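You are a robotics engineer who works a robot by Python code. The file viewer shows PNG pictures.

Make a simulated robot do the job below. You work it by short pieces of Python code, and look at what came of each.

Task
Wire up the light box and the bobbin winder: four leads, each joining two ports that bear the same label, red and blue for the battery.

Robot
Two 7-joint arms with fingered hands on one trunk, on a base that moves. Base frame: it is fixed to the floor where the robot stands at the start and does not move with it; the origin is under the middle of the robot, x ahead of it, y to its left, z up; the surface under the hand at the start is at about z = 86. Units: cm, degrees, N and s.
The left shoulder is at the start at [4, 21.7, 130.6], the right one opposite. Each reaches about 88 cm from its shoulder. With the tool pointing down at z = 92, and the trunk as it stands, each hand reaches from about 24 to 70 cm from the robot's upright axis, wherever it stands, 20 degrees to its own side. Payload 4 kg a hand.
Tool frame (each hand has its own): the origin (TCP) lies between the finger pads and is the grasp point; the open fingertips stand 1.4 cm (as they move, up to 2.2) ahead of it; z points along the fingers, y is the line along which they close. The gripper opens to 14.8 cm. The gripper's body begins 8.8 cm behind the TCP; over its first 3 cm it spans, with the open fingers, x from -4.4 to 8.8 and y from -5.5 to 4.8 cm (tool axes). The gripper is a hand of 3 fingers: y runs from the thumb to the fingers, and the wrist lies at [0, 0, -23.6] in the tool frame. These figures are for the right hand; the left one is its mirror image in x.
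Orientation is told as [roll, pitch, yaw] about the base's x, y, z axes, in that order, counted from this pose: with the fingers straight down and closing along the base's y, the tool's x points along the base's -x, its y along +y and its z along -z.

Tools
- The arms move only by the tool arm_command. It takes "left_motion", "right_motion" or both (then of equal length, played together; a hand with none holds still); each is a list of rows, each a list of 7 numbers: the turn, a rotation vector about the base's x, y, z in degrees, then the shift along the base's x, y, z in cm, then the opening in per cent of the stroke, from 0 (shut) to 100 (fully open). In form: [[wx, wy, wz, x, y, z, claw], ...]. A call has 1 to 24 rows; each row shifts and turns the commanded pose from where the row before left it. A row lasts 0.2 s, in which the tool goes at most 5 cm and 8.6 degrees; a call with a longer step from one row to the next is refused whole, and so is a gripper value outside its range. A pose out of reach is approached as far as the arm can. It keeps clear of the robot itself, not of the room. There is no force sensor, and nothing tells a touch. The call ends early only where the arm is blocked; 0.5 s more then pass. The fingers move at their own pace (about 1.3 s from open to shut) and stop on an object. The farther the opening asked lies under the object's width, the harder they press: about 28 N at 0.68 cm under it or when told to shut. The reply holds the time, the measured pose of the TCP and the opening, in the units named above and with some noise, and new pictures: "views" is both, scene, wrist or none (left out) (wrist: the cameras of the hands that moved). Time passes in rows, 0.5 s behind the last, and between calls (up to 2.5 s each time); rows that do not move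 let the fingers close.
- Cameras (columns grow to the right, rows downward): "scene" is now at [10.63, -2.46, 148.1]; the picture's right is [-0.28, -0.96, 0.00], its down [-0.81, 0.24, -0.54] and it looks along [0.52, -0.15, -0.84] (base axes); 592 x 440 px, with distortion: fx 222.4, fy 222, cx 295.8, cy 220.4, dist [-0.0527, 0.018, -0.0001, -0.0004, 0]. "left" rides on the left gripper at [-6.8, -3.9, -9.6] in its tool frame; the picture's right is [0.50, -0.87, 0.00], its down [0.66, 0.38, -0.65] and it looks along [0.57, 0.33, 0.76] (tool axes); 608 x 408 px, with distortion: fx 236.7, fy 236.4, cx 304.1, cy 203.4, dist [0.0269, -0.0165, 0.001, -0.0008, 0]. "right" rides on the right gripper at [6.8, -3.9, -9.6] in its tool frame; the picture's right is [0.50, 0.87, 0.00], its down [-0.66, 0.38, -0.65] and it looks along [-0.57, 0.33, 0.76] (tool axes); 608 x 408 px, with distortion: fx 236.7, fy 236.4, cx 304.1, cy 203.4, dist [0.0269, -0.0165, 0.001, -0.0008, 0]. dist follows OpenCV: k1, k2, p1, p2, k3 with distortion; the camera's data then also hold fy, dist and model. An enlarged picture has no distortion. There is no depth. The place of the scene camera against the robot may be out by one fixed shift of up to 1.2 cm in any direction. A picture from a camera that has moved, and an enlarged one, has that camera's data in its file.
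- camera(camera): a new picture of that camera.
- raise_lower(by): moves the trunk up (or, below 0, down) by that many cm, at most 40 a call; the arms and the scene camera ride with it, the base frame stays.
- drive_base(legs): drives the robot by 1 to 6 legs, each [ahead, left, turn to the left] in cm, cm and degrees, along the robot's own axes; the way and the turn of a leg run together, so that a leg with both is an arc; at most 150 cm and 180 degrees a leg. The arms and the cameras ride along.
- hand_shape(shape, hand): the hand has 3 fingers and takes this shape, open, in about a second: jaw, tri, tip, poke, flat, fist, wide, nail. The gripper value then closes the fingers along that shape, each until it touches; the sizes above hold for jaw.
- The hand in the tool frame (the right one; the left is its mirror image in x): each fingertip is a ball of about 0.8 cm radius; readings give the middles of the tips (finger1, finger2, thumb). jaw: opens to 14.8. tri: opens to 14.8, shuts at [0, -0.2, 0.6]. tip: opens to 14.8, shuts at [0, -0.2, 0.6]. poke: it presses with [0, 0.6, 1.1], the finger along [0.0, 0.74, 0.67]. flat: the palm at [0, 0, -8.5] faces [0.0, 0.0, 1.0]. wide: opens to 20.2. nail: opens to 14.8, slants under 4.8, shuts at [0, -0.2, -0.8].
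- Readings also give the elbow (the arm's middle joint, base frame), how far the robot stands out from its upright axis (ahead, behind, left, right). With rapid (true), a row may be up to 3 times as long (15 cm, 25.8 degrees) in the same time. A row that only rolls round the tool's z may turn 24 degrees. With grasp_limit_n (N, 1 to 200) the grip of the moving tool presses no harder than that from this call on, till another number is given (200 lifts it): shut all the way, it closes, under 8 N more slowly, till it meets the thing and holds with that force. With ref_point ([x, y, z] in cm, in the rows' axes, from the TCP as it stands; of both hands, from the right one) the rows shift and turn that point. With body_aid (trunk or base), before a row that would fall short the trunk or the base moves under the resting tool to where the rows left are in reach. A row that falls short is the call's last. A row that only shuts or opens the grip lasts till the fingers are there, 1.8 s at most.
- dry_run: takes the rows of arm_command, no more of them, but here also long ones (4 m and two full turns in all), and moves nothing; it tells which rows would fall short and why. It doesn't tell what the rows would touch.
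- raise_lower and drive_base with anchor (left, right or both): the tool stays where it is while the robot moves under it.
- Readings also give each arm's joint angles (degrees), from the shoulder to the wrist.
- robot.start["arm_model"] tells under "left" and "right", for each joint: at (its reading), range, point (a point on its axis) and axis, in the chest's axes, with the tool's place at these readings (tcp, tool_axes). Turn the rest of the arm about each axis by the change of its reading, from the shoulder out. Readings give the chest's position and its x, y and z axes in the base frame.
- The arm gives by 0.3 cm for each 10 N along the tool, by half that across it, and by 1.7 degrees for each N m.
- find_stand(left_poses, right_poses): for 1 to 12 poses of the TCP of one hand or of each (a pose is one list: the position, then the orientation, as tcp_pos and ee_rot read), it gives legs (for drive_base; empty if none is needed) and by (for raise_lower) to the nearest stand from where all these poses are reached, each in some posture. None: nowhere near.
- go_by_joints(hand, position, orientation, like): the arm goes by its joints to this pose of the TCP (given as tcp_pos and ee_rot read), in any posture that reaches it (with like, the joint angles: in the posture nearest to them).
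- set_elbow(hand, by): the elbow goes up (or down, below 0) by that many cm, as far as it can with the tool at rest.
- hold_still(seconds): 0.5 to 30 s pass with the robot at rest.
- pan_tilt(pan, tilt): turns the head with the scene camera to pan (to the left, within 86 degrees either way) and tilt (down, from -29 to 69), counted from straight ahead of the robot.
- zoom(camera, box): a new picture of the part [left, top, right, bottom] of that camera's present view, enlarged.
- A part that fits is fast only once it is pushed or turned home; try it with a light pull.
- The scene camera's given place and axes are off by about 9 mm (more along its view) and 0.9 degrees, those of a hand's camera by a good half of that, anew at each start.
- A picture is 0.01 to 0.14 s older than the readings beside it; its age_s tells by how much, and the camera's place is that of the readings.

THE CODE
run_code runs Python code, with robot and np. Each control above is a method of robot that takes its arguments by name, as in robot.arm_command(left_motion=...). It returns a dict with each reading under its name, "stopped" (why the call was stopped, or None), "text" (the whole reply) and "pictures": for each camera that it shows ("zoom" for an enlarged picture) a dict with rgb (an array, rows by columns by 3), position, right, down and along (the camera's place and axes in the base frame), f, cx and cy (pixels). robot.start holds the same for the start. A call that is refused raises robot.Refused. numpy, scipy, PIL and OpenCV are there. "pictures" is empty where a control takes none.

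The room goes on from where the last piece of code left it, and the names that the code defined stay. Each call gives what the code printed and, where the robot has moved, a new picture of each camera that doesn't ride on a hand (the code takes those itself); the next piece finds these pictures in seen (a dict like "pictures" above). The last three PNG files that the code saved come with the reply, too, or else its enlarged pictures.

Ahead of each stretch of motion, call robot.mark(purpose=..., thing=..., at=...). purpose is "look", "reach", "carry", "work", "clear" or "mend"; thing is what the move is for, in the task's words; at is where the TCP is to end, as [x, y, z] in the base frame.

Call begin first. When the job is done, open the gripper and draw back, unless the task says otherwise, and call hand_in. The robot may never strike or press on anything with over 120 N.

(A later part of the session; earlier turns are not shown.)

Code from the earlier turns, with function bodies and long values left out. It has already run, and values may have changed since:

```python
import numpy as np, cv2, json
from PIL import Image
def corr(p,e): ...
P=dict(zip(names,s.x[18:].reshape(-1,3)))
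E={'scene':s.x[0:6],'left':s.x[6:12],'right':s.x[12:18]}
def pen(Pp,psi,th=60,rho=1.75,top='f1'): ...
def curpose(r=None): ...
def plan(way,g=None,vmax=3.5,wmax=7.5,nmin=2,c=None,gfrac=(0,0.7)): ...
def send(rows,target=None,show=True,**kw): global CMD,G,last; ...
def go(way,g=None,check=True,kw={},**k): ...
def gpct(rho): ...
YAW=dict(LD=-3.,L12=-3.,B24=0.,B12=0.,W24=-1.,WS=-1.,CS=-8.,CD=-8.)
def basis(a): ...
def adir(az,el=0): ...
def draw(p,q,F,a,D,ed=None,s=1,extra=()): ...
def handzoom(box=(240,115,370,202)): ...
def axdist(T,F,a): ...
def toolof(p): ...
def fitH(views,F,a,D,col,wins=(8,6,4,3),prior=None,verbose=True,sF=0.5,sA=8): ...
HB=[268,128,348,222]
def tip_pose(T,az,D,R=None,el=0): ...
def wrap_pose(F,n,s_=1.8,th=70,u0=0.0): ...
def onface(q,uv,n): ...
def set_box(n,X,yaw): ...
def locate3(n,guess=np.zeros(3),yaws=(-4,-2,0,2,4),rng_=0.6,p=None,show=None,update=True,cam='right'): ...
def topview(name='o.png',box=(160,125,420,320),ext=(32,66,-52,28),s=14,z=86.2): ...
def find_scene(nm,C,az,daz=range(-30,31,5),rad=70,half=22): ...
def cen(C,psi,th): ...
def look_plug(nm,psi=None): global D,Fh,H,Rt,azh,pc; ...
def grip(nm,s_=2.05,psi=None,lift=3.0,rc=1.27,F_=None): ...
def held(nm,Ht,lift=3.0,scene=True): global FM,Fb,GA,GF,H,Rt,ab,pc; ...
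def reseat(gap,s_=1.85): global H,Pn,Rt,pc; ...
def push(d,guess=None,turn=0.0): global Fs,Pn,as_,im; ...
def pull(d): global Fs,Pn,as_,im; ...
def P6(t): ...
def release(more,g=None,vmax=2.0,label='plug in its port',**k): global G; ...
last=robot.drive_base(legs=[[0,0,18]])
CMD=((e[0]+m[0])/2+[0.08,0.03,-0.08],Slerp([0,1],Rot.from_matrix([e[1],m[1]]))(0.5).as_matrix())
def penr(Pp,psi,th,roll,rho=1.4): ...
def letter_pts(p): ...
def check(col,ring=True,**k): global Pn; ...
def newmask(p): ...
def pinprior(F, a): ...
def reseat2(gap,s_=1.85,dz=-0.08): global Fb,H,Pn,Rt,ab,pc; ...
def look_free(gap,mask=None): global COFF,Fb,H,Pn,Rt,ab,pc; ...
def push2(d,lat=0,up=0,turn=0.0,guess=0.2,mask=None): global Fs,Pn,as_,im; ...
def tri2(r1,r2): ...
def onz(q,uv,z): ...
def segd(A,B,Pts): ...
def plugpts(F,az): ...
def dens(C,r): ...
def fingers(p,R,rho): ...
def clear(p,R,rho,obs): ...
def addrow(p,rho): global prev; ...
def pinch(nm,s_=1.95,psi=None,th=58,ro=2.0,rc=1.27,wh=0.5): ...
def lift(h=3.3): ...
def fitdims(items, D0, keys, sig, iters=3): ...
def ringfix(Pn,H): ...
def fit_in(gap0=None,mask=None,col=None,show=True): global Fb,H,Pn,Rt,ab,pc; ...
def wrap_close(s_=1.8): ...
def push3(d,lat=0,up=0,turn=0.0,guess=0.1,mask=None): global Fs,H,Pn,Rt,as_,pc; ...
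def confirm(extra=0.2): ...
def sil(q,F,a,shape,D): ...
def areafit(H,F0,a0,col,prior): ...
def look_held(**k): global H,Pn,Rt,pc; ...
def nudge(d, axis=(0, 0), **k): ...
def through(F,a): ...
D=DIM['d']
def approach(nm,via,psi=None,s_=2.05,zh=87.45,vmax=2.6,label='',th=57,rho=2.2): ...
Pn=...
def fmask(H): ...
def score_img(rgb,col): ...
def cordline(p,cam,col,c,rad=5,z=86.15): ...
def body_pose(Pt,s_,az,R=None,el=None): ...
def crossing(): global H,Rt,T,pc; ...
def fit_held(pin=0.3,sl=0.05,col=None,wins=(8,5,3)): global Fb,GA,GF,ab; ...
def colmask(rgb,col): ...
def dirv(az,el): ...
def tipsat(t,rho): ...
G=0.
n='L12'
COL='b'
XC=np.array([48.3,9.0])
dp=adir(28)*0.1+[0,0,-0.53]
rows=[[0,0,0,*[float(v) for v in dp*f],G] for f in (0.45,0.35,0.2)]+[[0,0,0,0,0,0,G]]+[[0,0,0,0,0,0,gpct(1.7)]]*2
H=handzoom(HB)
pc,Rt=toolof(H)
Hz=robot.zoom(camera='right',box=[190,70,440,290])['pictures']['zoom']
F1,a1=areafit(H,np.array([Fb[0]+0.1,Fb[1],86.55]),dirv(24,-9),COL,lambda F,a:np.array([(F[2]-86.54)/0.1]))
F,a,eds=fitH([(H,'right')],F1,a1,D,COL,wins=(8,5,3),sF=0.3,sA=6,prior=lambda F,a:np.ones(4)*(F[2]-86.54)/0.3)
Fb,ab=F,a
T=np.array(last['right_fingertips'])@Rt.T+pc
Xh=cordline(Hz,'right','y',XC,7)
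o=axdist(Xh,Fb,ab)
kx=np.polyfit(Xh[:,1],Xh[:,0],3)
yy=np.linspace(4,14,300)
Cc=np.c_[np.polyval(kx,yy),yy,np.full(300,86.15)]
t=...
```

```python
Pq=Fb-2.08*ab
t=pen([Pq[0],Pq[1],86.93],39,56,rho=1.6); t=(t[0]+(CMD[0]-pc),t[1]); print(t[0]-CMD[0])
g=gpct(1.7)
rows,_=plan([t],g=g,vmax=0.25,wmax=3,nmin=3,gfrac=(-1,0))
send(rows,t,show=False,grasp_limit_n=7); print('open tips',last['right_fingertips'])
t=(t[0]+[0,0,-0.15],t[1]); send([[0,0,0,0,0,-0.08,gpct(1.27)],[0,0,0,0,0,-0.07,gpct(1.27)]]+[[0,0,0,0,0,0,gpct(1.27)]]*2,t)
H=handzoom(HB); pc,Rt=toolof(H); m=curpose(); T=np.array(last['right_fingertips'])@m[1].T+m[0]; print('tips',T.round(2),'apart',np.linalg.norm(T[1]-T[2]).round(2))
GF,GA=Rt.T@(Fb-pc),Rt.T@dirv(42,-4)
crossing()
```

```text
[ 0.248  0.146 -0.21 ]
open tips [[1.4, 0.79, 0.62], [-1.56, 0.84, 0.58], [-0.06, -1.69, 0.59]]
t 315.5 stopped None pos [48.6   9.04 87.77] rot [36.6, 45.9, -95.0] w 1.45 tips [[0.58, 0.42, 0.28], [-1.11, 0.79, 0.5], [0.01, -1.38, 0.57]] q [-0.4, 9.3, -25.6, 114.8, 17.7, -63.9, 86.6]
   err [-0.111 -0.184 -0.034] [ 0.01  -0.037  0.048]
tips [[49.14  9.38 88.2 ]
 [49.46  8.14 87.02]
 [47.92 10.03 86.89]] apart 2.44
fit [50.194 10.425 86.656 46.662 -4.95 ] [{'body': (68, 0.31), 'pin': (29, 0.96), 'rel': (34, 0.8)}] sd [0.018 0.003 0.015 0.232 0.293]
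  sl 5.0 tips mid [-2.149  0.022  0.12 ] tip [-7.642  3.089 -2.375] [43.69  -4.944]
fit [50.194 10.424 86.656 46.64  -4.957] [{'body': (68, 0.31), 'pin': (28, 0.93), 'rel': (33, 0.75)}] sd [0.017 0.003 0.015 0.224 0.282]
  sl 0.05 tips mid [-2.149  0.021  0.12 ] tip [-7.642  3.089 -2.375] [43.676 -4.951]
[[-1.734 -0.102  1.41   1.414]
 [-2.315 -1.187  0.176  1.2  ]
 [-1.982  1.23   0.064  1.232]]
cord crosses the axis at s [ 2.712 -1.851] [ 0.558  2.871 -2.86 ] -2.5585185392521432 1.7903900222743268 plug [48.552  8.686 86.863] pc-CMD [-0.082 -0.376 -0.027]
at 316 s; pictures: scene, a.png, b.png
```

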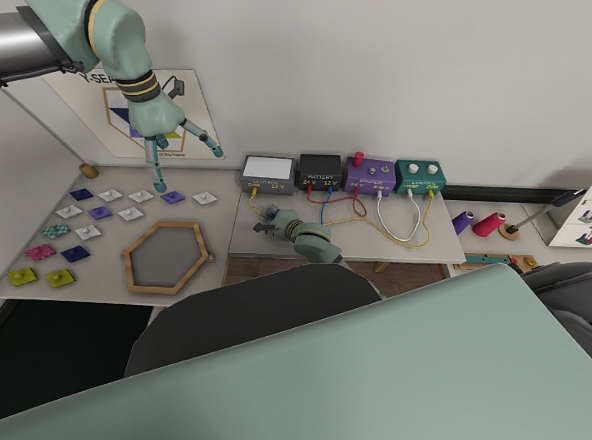

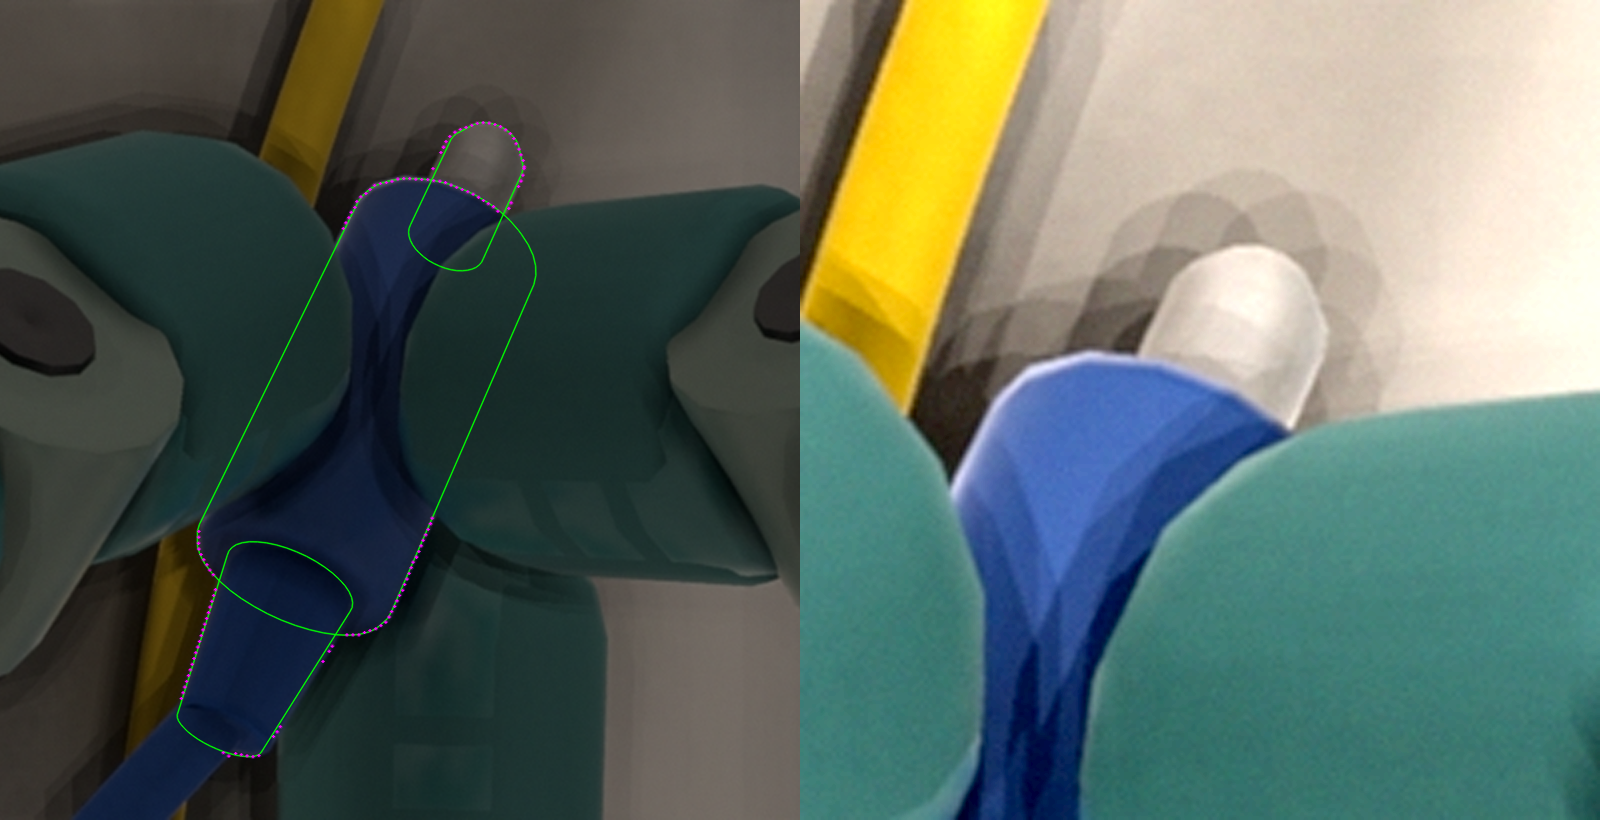

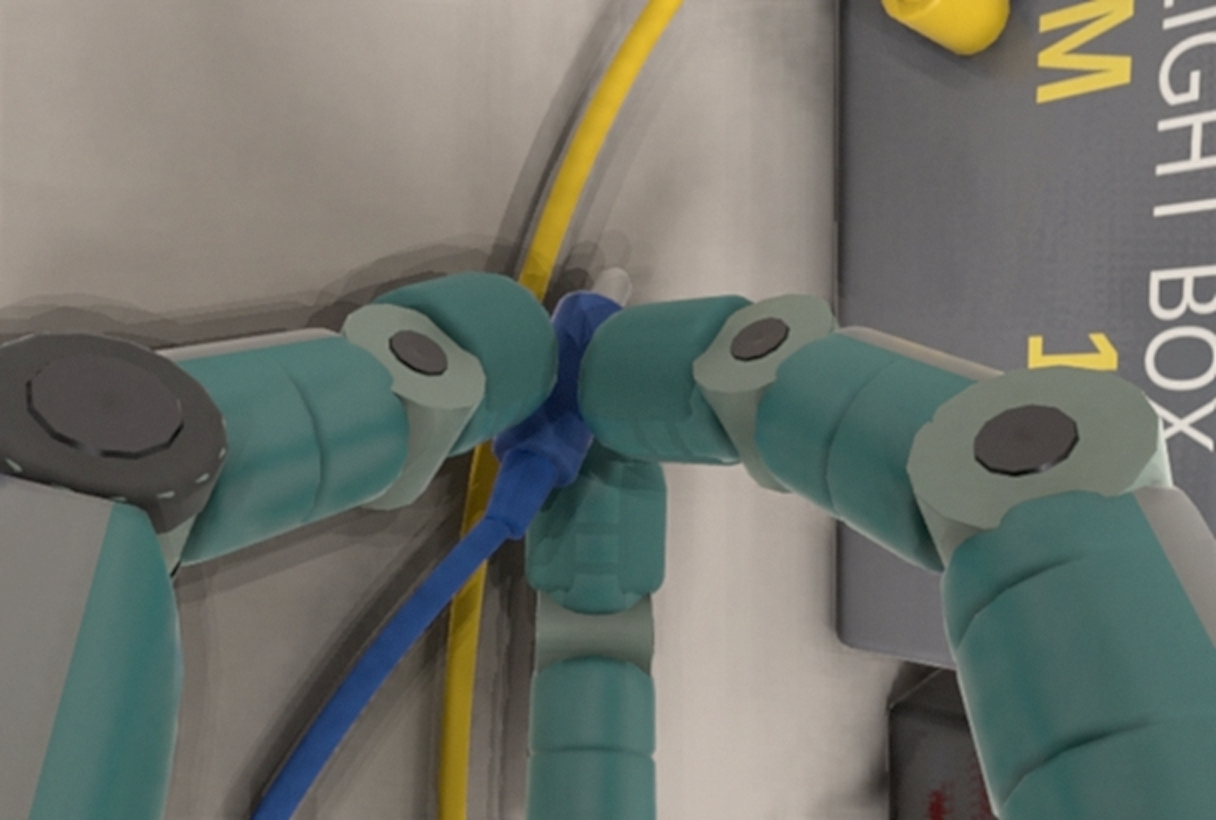

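```python
t=(CMD[0]+[0,0,2.2],CMD[1]); robot.mark(purpose='carry',thing='second blue plug to the light box 12 V port',at=[float(v) for v in t[0]])
send([[0,0,0,0,0,d,G] for d in (0.1,0.25,0.55,0.8,0.5)],t)
H=handzoom(HB); pc,Rt=toolof(H); fit_held(pin=D['lp'])
Hz=robot.camera(camera='right')['pictures']['right']; Image.fromarray(np.clip((cv2.resize(Hz['rgb'],None,fx=2,fy=2,interpolation=cv2.INTER_CUBIC)/200.)**0.8*255,0,255).astype(np.uint8)).save('b.png')
print(P[n],YAW[n]); Pq_=locate3(n,yaws=(-2,-1,0,1,2),update=False)
```

```text
t 317.0 stopped None pos [48.64  9.1  89.94] rot [36.7, 45.8, -95.0] w 1.41 tips [[0.58, 0.42, 0.28], [-1.11, 0.79, 0.5], [0.01, -1.38, 0.57]] q [0.2, 8.7, -24.9, 118.3, 20.0, -69.1, 87.3]
   err [-0.071 -0.124 -0.064] [-0.096 -0.097 -0.024]
fit [50.212 10.477 88.665 46.714 -3.438] [{'body': (72, 0.26), 'pin': (31, 0.94), 'rel': (43, 0.87)}] sd [0.017 0.003 0.014 0.237 0.31 ]
  sl 5.0 tips mid [-2.17   0.063  0.137] tip [-7.627  3.144 -0.341] [43.808 -3.436]
fit [50.207 10.476 88.669 46.647 -3.543] [{'body': (72, 0.27), 'pin': (31, 0.94), 'rel': (45, 0.9)}] sd [0.016 0.003 0.014 0.231 0.303]
  sl 0.05 tips mid [-2.167  0.057  0.129] tip [-7.631  3.143 -0.338] [43.76  -3.541]
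[58.29   7.584 88.949] -3.2796301687543084
locate L12 [58.316  7.663 88.79 ] yaw -2.95 pts 236 med 0.005
at 317 s; pictures: scene, a.png, b.png
```

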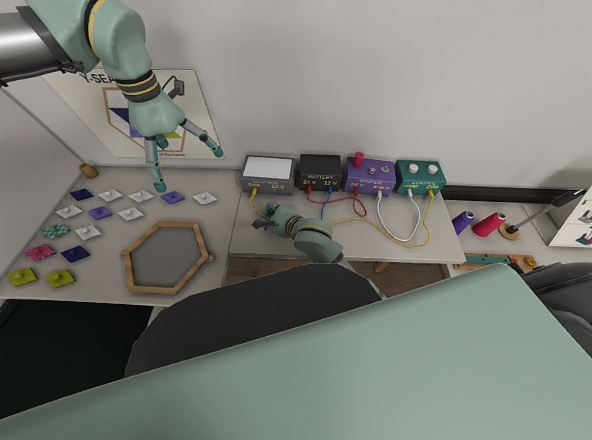

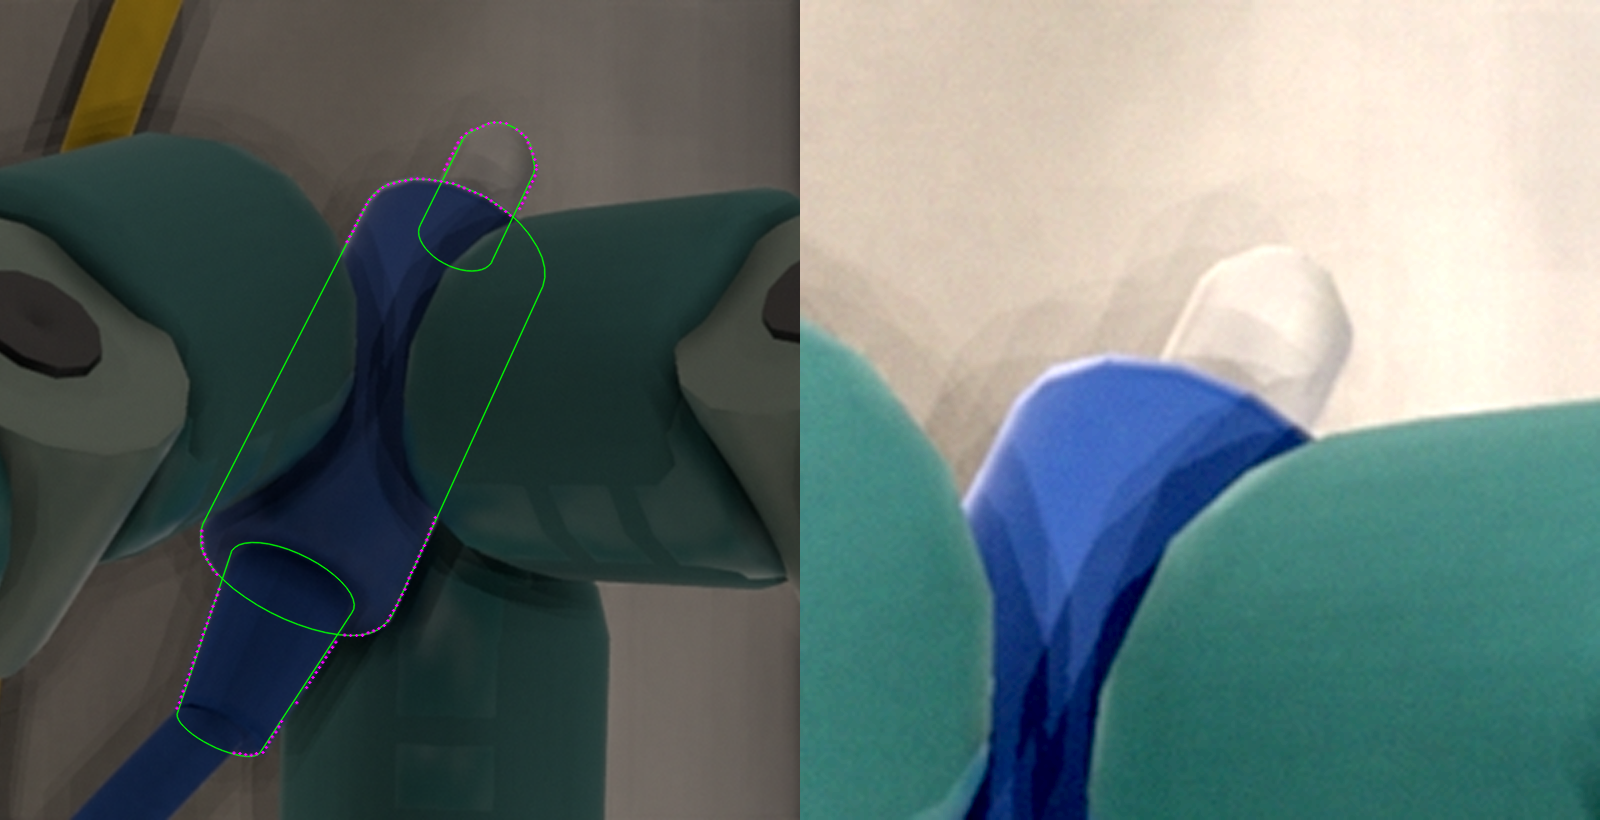

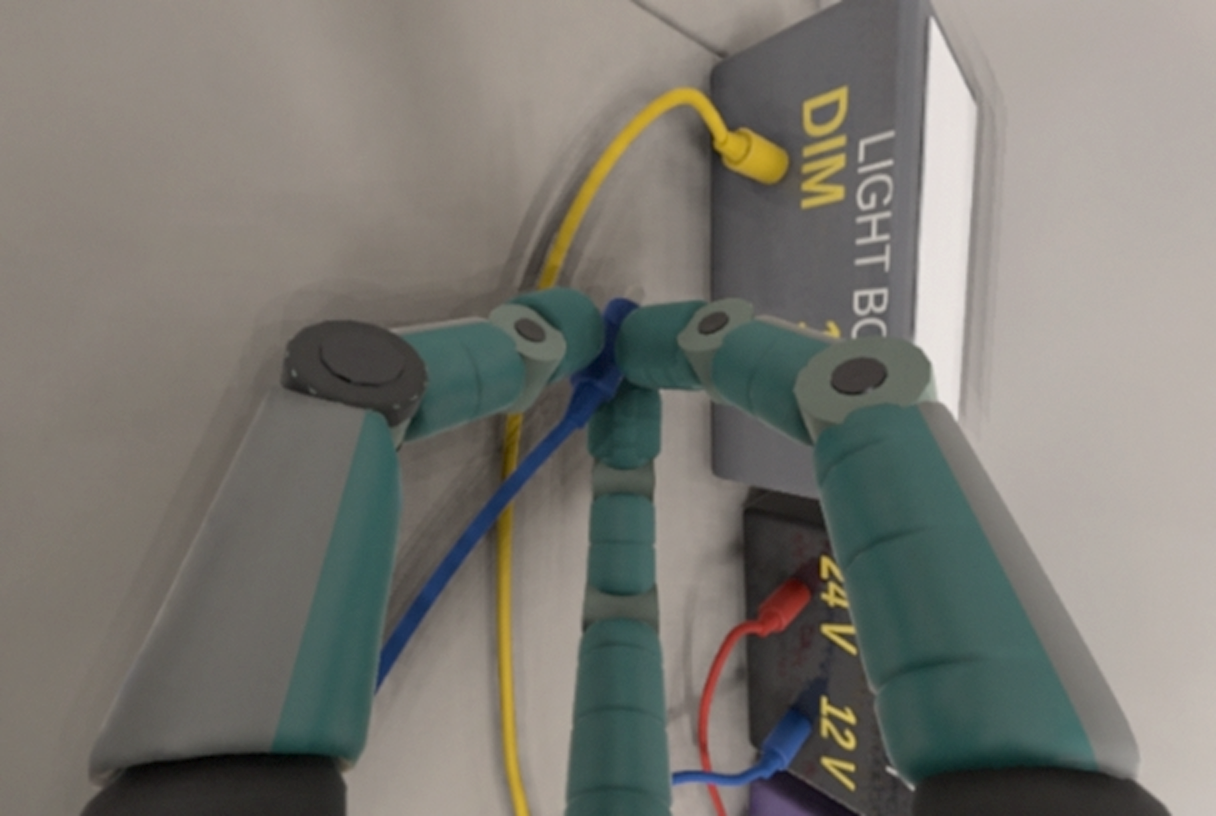

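```python
nn=adir(YAW[n])
way=[tip_pose([53.3,9.3,89.6],22,D,el=-2),tip_pose(P[n]-nn*2.0+[0,0.1,0.15],YAW[n]+2,D),tip_pose(P[n]-nn*0.55,YAW[n],D)]
robot.mark(purpose='carry',thing='second blue plug to the light box 12 V port',at=[float(v) for v in way[-1][0]])
r=go(way,vmax=1.4,wmax=6.0)
if r is not None:
    print(look_held(pin=D['lp']))
```

```text
t 320.6 stopped None pos [54.34  7.82 89.83] rot [40.1, 48.3, -142.2] w 1.41 tips [[0.58, 0.42, 0.28], [-1.11, 0.79, 0.5], [0.01, -1.38, 0.57]] q [14.7, -3.0, -40.4, 95.6, -16.2, -101.3, 156.1]
   err [-0.165 -0.07  -0.058] [-0.331  0.041  0.3  ]
locate L12 [58.446  7.564 88.843] yaw -2.97 pts 210 med 0.003
ring 0.358 3.8
fit [56.74   7.535 88.79  -2.725 -0.27 ] [{'body': (70, 0.3), 'pin': (20, 1.06), 'rel': (47, 0.94)}] sd [0.014 0.013 0.015 0.361 0.385]
  sl 5.0 tips mid [-2.184  0.068  0.126] tip [-0.754 -0.079 -0.082] [ 0.555 -0.27 ]
fit [56.735  7.539 88.795 -2.857 -0.403] [{'body': (70, 0.3), 'pin': (20, 1.06), 'rel': (47, 0.92)}] sd [0.014 0.012 0.015 0.346 0.374]
  sl 0.05 tips mid [-2.179  0.058  0.116] tip [-0.76  -0.077 -0.079] [ 0.422 -0.403]
(array([-0.76 , -0.077, -0.079]), array([ 0.422, -0.403]))
at 321 s; pictures: scene, a.png
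```

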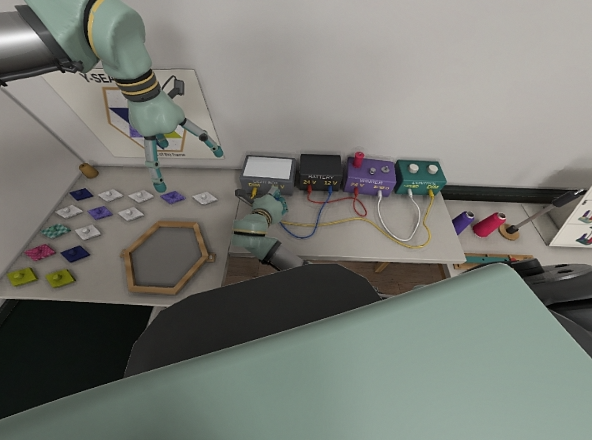

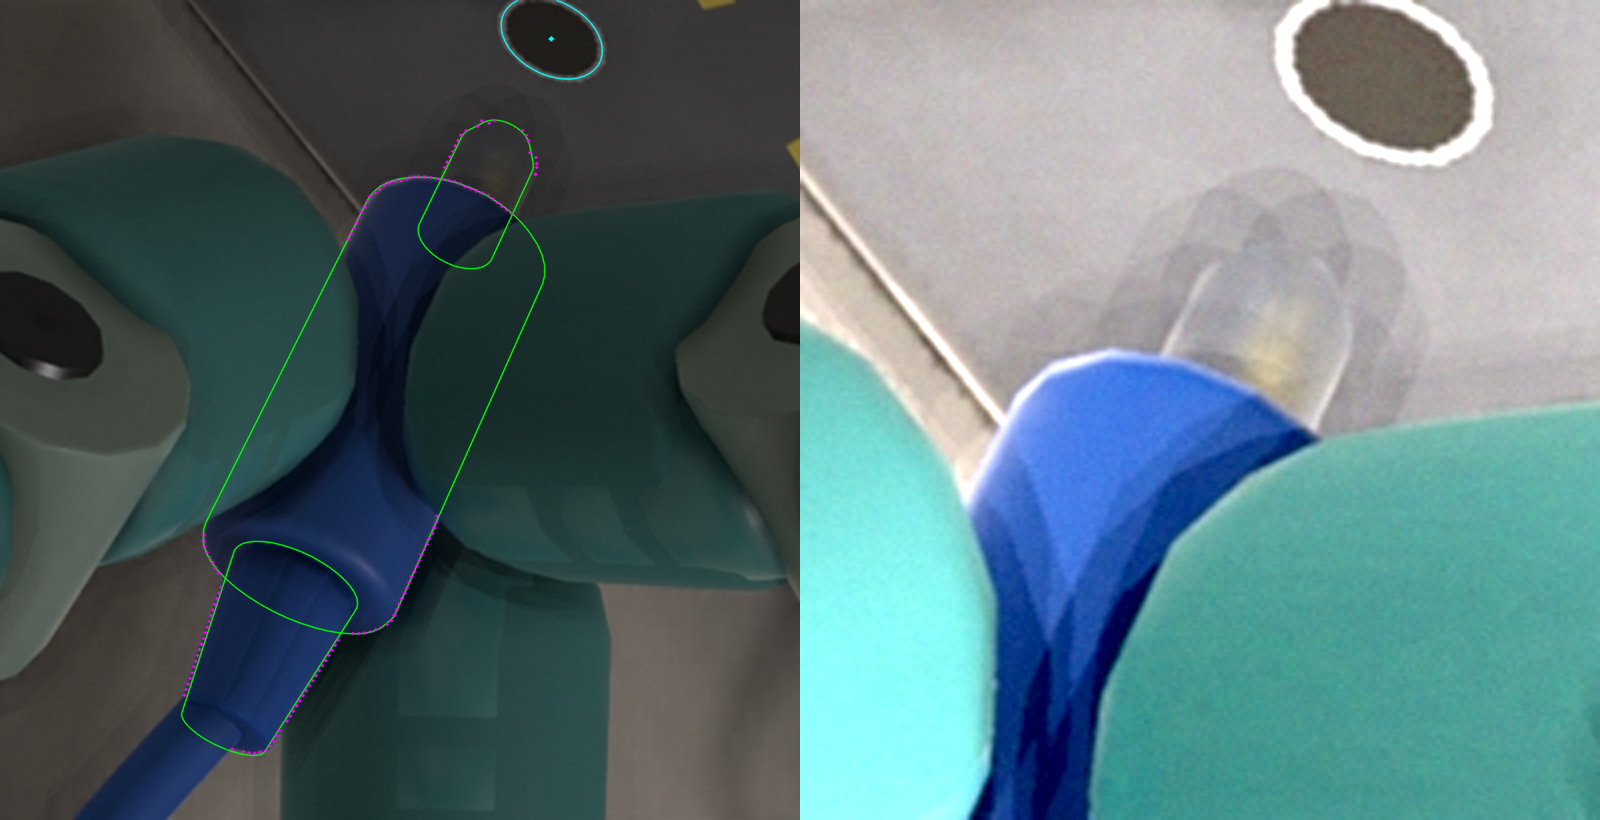

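```python
robot.mark(purpose='work',thing='second blue plug into the light box 12 V port',at=[float(v) for v in CMD[0]+nn*1.7])
nudge([0.62,0.08,0.06],(0,0))
print(look_held(pin=0.6))
```

```text
t 321.9 stopped None pos [54.97  7.98 89.91] rot [40.1, 48.3, -142.1] w 1.41 tips [[0.58, 0.42, 0.28], [-1.11, 0.79, 0.5], [0.01, -1.38, 0.57]] q [14.9, -3.6, -38.9, 94.8, -17.1, -99.5, 154.4]
   err [-0.158  0.045 -0.038] [-0.331  0.041  0.4  ]
locate L12 [58.338  7.511 88.795] yaw -3.04 pts 162 med 0.004
ring 0.355 4.1
fit [57.322  7.476 88.832 -1.769  1.446] [{'body': (69, 0.36), 'pin': (11, 0.99), 'rel': (39, 0.95)}] sd [0.015 0.014 0.015 0.372 0.467]
  sl 5.0 tips mid [-2.2    0.115  0.186] tip [-0.064 -0.026  0.036] [1.51  1.446]
fit [57.321  7.485 88.824 -1.481  1.138] [{'body': (69, 0.3), 'pin': (11, 0.99), 'rel': (41, 0.99)}] sd [0.015 0.013 0.016 0.39  0.407]
  sl 0.05 tips mid [-2.199  0.117  0.182] tip [-0.065 -0.012  0.022] [1.798 1.138]
(array([-0.065, -0.012,  0.022]), array([1.798, 1.138]))
at 322 s; pictures: scene, a.png
```

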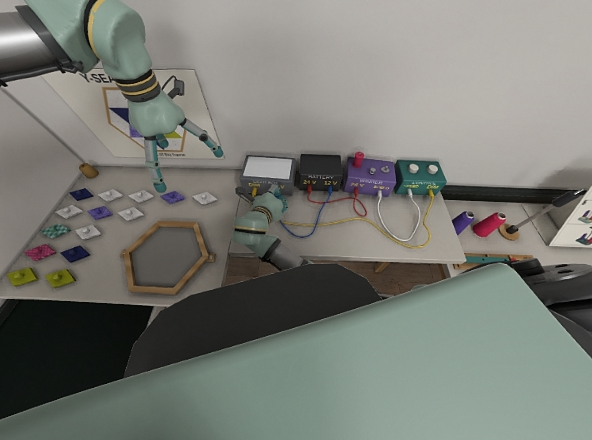

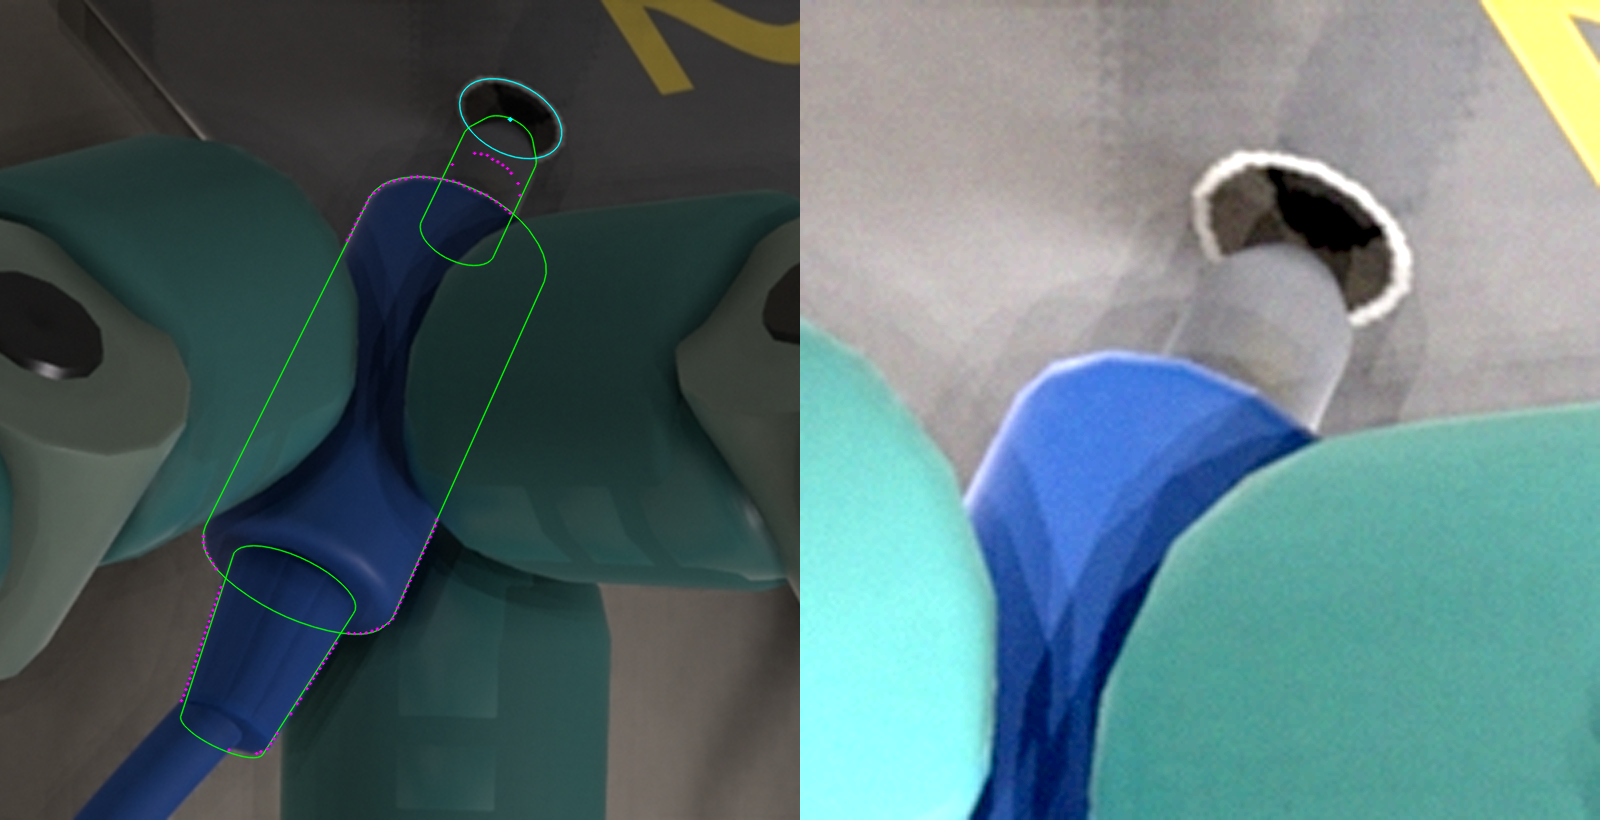

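```python
nudge([0.5,0.01,-0.02],(0,0))
print(look_held(pin=0.15)); print('lag',np.round(axdist(CMD[0][None],curpose()[0],nn)[0,:3],2))
```

```text
t 323.4 stopped None pos [55.4   7.85 89.74] rot [40.1, 48.3, -142.1] w 1.39 tips [[0.56, 0.37, 0.2], [-0.97, 0.82, 0.55], [0.01, -1.38, 0.57]] q [15.3, -3.6, -38.5, 94.3, -16.8, -99.1, 154.1]
   err [-0.228 -0.066 -0.188] [-0.331  0.041  0.4  ]
locate L12 [58.389  7.537 88.825] yaw -3.08 pts 136 med 0.003
ring 0.358 2.7
fit [57.706  7.528 88.865 -3.25  -1.989] [{'body': (68, 0.31), 'pin': (0, 0), 'rel': (47, 0.92)}] sd [0.025 0.017 0.016 0.77  0.979]
  sl 5.0 tips mid [-2.056  0.03   0.12 ] tip [ 0.27  -0.005 -0.017] [ 0.03  -1.988]
fit [57.703  7.53  88.863 -3.326 -2.198] [{'body': (68, 0.33), 'pin': (0, 0), 'rel': (47, 0.86)}] sd [0.018 0.013 0.016 0.591 0.66 ]
  sl 0.05 tips mid [-2.054  0.025  0.114] tip [ 0.267 -0.003 -0.022] [-0.046 -2.197]
(array([ 0.267, -0.003, -0.022]), array([-0.046, -2.197]))
lag [0.22 0.08 0.19]
at 323 s; pictures: scene, a.png
```

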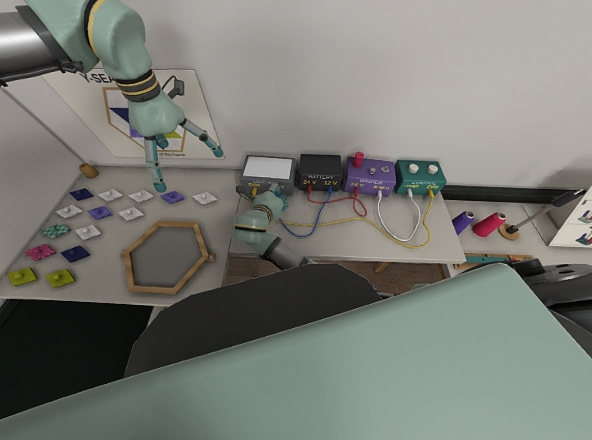

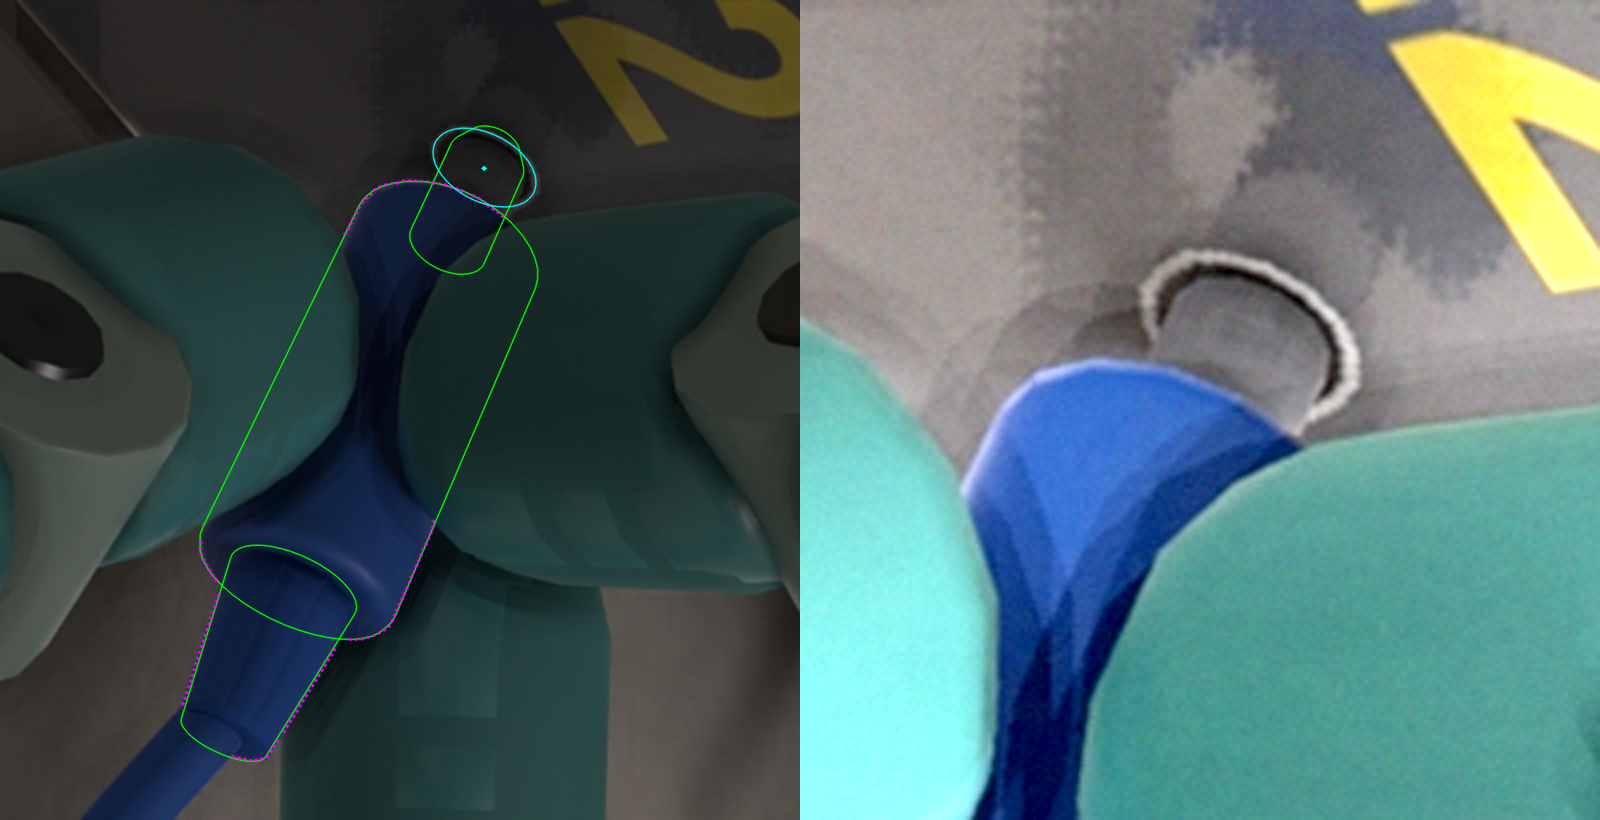

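```python
nudge([0.33,0.0,-0.03],(0,0))
print(look_held(pin=0.1)); print('lag',np.round(axdist(CMD[0][None],curpose()[0],nn)[0,:3],2))
```

```text
t 324.3 stopped None pos [55.64  7.93 89.91] rot [40.2, 48.4, -142.0] w 1.35 tips [[0.64, 0.33, 0.36], [-0.97, 0.82, 0.55], [-0.03, -1.35, 0.51]] q [15.6, -3.5, -38.5, 93.9, -16.8, -98.7, 154.1]
   err [-0.317  0.033  0.012] [-0.322 -0.079  0.425]
locate L12 [58.386  7.633 88.766] yaw -3.1 pts 147 med 0.004
ring 0.356 2.8
fit [57.824  7.639 88.8   -3.455 -1.121] [{'body': (64, 0.31), 'pin': (0, 0), 'rel': (48, 0.91)}] sd [0.02  0.015 0.016 0.623 0.778]
  sl 5.0 tips mid [-2.077  0.023  0.171] tip [ 0.391  0.014 -0.008] [-0.175 -1.121]
fit [57.818  7.642 88.803 -3.652 -1.347] [{'body': (64, 0.32), 'pin': (0, 0), 'rel': (48, 0.88)}] sd [0.019 0.014 0.016 0.575 0.696]
  sl 0.05 tips mid [-2.072  0.013  0.16 ] tip [ 0.384  0.013 -0.009] [-0.372 -1.347]
(array([ 0.384,  0.013, -0.009]), array([-0.372, -1.347]))
lag [ 0.32 -0.01 -0.01]
at 324 s; pictures: scene, a.png
```

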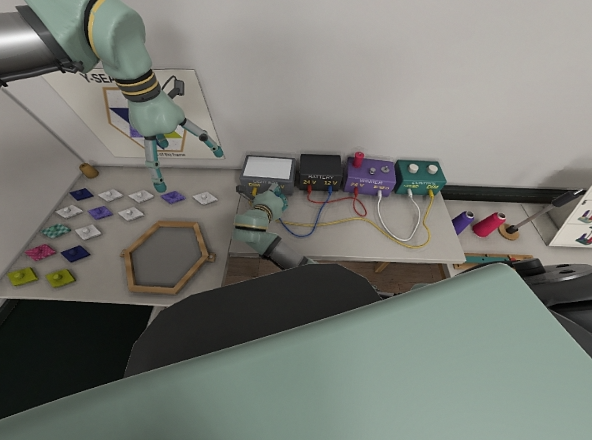

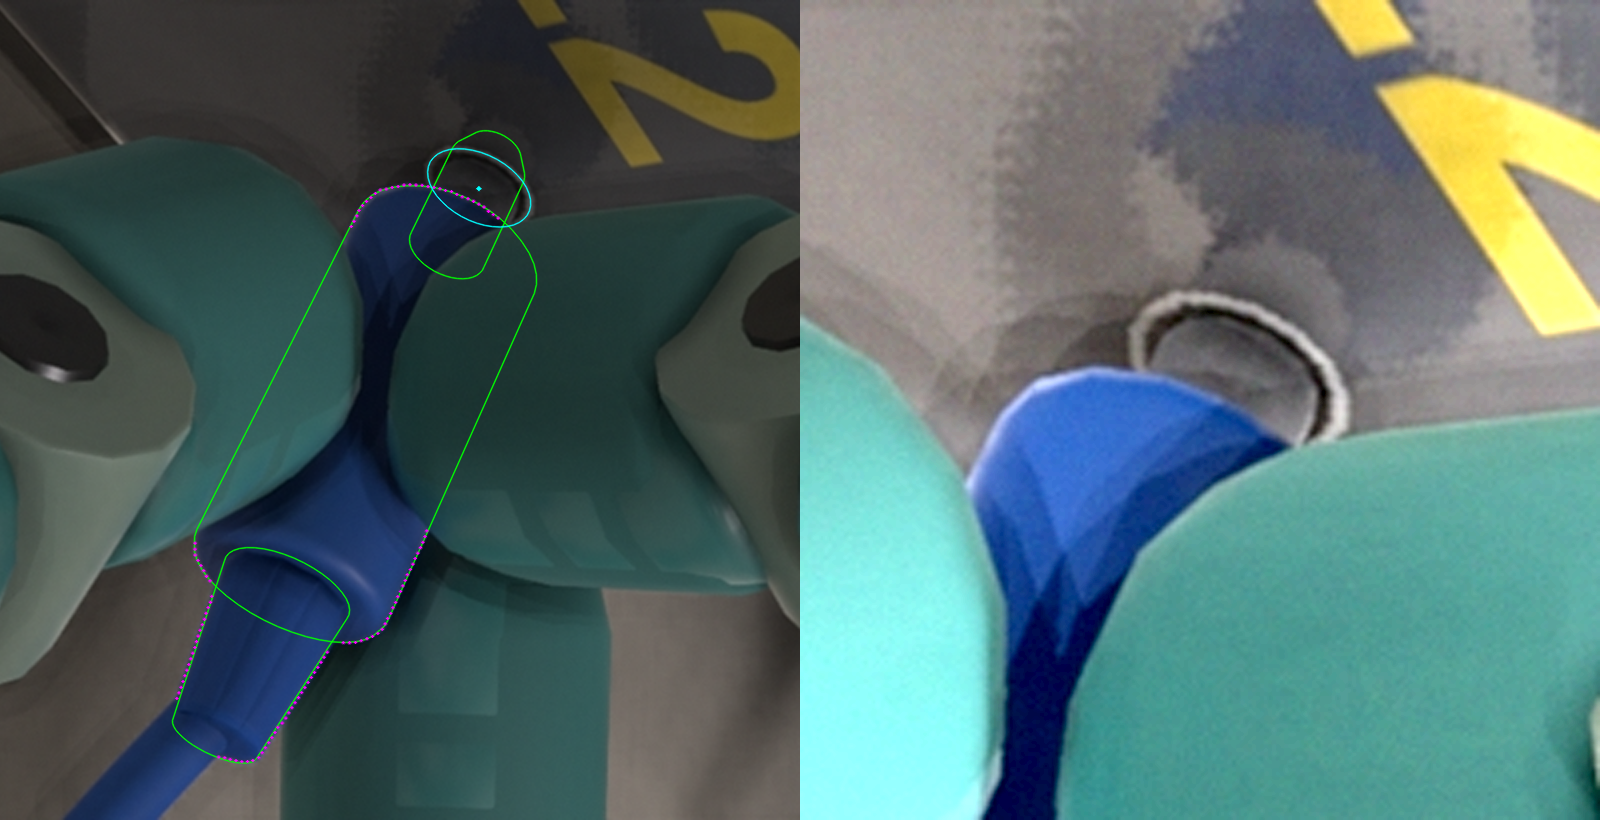

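```python
nudge([0.22,0.0,-0.03],(0,0))
print(look_held(pin=0.1)); print('lag',np.round(axdist(CMD[0][None],curpose()[0],nn)[0,:3],2))
```

```text
t 325.0 stopped None pos [55.68  7.91 89.88] rot [40.2, 48.4, -142.0] w 1.35 tips [[0.64, 0.33, 0.36], [-0.97, 0.82, 0.55], [-0.03, -1.35, 0.51]] q [15.8, -3.5, -38.3, 93.7, -16.8, -98.5, 154.1]
   err [-0.497  0.026  0.012] [-0.322 -0.079  0.425]
locate L12 [58.512  7.501 88.858] yaw -2.53 pts 130 med 0.005
ring 0.355 2.2
fit [57.997  7.53  88.89  -4.475 -0.257] [{'body': (63, 0.29), 'pin': (0, 0), 'rel': (48, 0.89)}] sd [0.029 0.019 0.018 0.933 1.172]
  sl 5.0 tips mid [-2.052  0.016  0.178] tip [0.435 0.024 0.001] [-1.195 -0.257]
fit [57.994  7.532 88.892 -4.573 -0.364] [{'body': (63, 0.29), 'pin': (0, 0), 'rel': (48, 0.88)}] sd [0.021 0.015 0.015 0.696 0.884]
  sl 0.05 tips mid [-2.049  0.011  0.172] tip [0.432 0.024 0.002] [-1.293 -0.364]
(array([0.432, 0.024, 0.002]), array([-1.293, -0.364]))
lag [ 0.5   0.   -0.01]
at 325 s; pictures: scene, a.png
```

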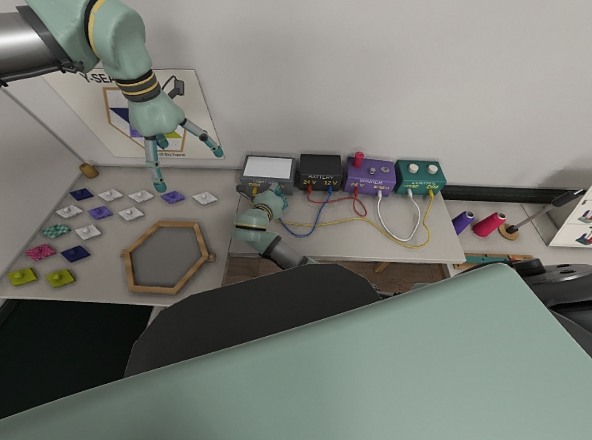

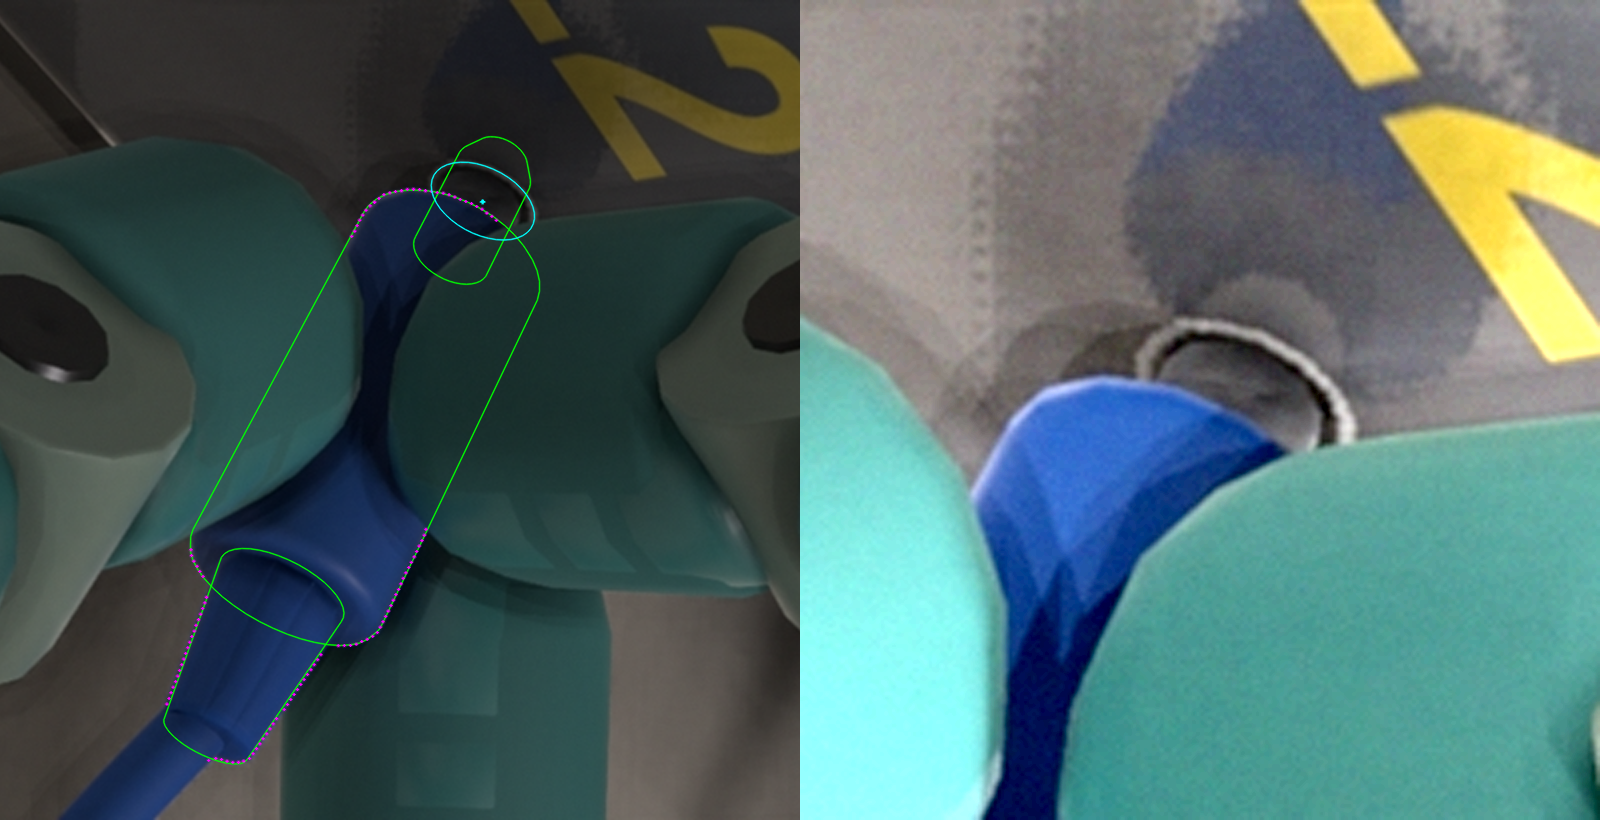

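```python
robot.mark(purpose='work',thing='firm hold on the second blue plug',at=[float(v) for v in CMD[0]])
nn,e1,e2=basis(adir(YAW[n])); gap=0.5
t=wrap_pose(Pn-nn*gap+e2*(-0.1),n,s_=1.85); m=curpose(); tg=(m[0]*0.6+pc*0.4+t[0]-pc,t[1])
c1=(CMD[0]-nn*0.22,CMD[1]); G0=G; G=gpct(2.0)
rows,ps=plan([tg],g=gpct(2.0),vmax=0.45,wmax=4,gfrac=(-1,0),c=c1)
rows=[[0,0,0,*[float(v) for v in -nn*0.22],G0],[0,0,0,0,0,0,gpct(2.0)]]+rows
tx=robot.dry_run(right_motion=rows)['text']
if 'every row' not in tx: print(tx); G=G0
else:
    send(rows,tg); look_free(gap)
```

```text
t 327.7 stopped None pos [55.46  7.61 88.95] rot [54.5, 54.3, -123.3] w 2.47 tips [[1.71, 0.94, 0.66], [-1.73, 0.94, 0.58], [-0.02, -1.96, 0.44]] q [11.4, 1.9, -42.5, 93.1, -31.5, -83.3, 154.7]
   err [-0.063 -0.106 -0.068] [-0.319 -0.175  0.173]
locate L12 [58.493  7.479 88.874] yaw -2.49 pts 147 med 0.004
fit [58.01   7.504 88.842 -4.337  3.414] [{'body': (150, 0.43), 'pin': (0, 0), 'rel': (3, 0.77)}] sd [0.024 0.013 0.011 0.329 0.486]
tip, axis [ 0.454 -0.02   0.024] [-1.056  3.412] gap 0.48
centre of tips to plug [-2.008 -0.283  0.038] to port axis [-2.496 -0.248 -0.113]
at 328 s; pictures: scene, a.png
```

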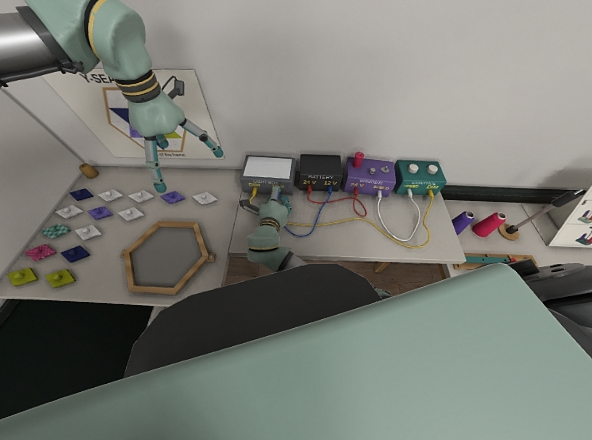

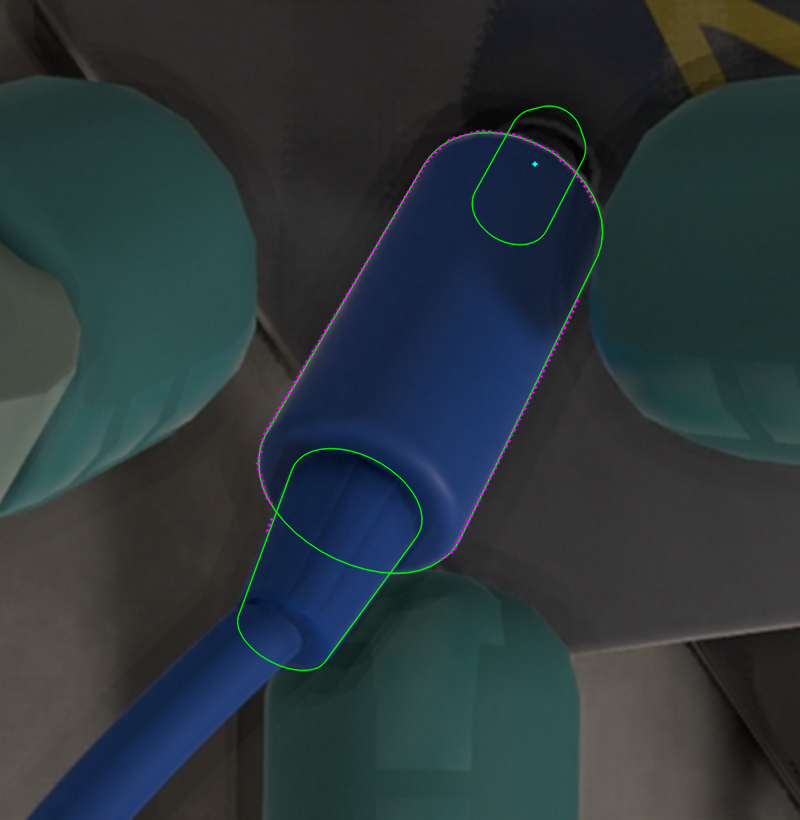

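```python
YAW[n]=-2.5; nn,e1,e2=basis(adir(YAW[n])); dp=nn*0.18+e1*0.22+e2*0.0
t=(CMD[0]+dp,CMD[1]); send([[0,0,0,*[float(v) for v in dp],gpct(1.75)],[0,0,0,0,0,0,0.]],t,grasp_limit_n=15); G=0.
robot.mark(purpose='work',thing='press the second blue plug home',at=[float(v) for v in CMD[0]+nn*1.2])
print(push3(0.8,turn=0.8,guess=0.2))
```

```text
t 329.0 stopped None pos [55.58  7.79 88.9 ] rot [54.5, 54.3, -123.3] w 0.98 tips [[1.16, 0.61, 0.53], [-0.92, 0.58, 0.55], [-0.12, -1.14, 0.51]] q [11.7, 1.6, -42.4, 92.6, -31.6, -83.2, 154.6]
   err [-0.132 -0.138 -0.118] [-0.319 -0.175  0.173]
t 330.4 stopped None pos [56.26  7.93 89.08] rot [54.8, 54.4, -122.6] w 1.07 tips [[1.16, 0.61, 0.53], [-0.91, 0.54, 0.58], [-0.12, -1.14, 0.51]] q [12.5, 2.0, -42.2, 91.8, -31.4, -82.0, 154.3]
   err [-0.251  0.045  0.062] [-0.327 -0.379 -0.171]
locate L12 [58.999  7.367 88.9  ] yaw -1.34 pts 139 med 0.004
fit [58.555  7.412 88.894 -5.548  1.756] [{'body': (66, 0.28), 'pin': (0, 0), 'rel': (39, 0.96)}] sd [0.025 0.014 0.014 0.365 0.385]
tip, axis [ 0.491 -0.034  0.023] [-4.2    1.756] gap 0.45
[[-1.286  0.031  1.244  1.245]
 [-1.856 -0.981 -0.471  1.088]
 [-2.071  0.86  -0.599  1.048]]
lag [ 0.25 -0.04 -0.06] hand yaw -2.8 box moved [ 0.71 -0.32  0.  ] centre [-2.139  0.112 -0.058]
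0.4457910822869447
at 330 s; pictures: scene, a.png
```

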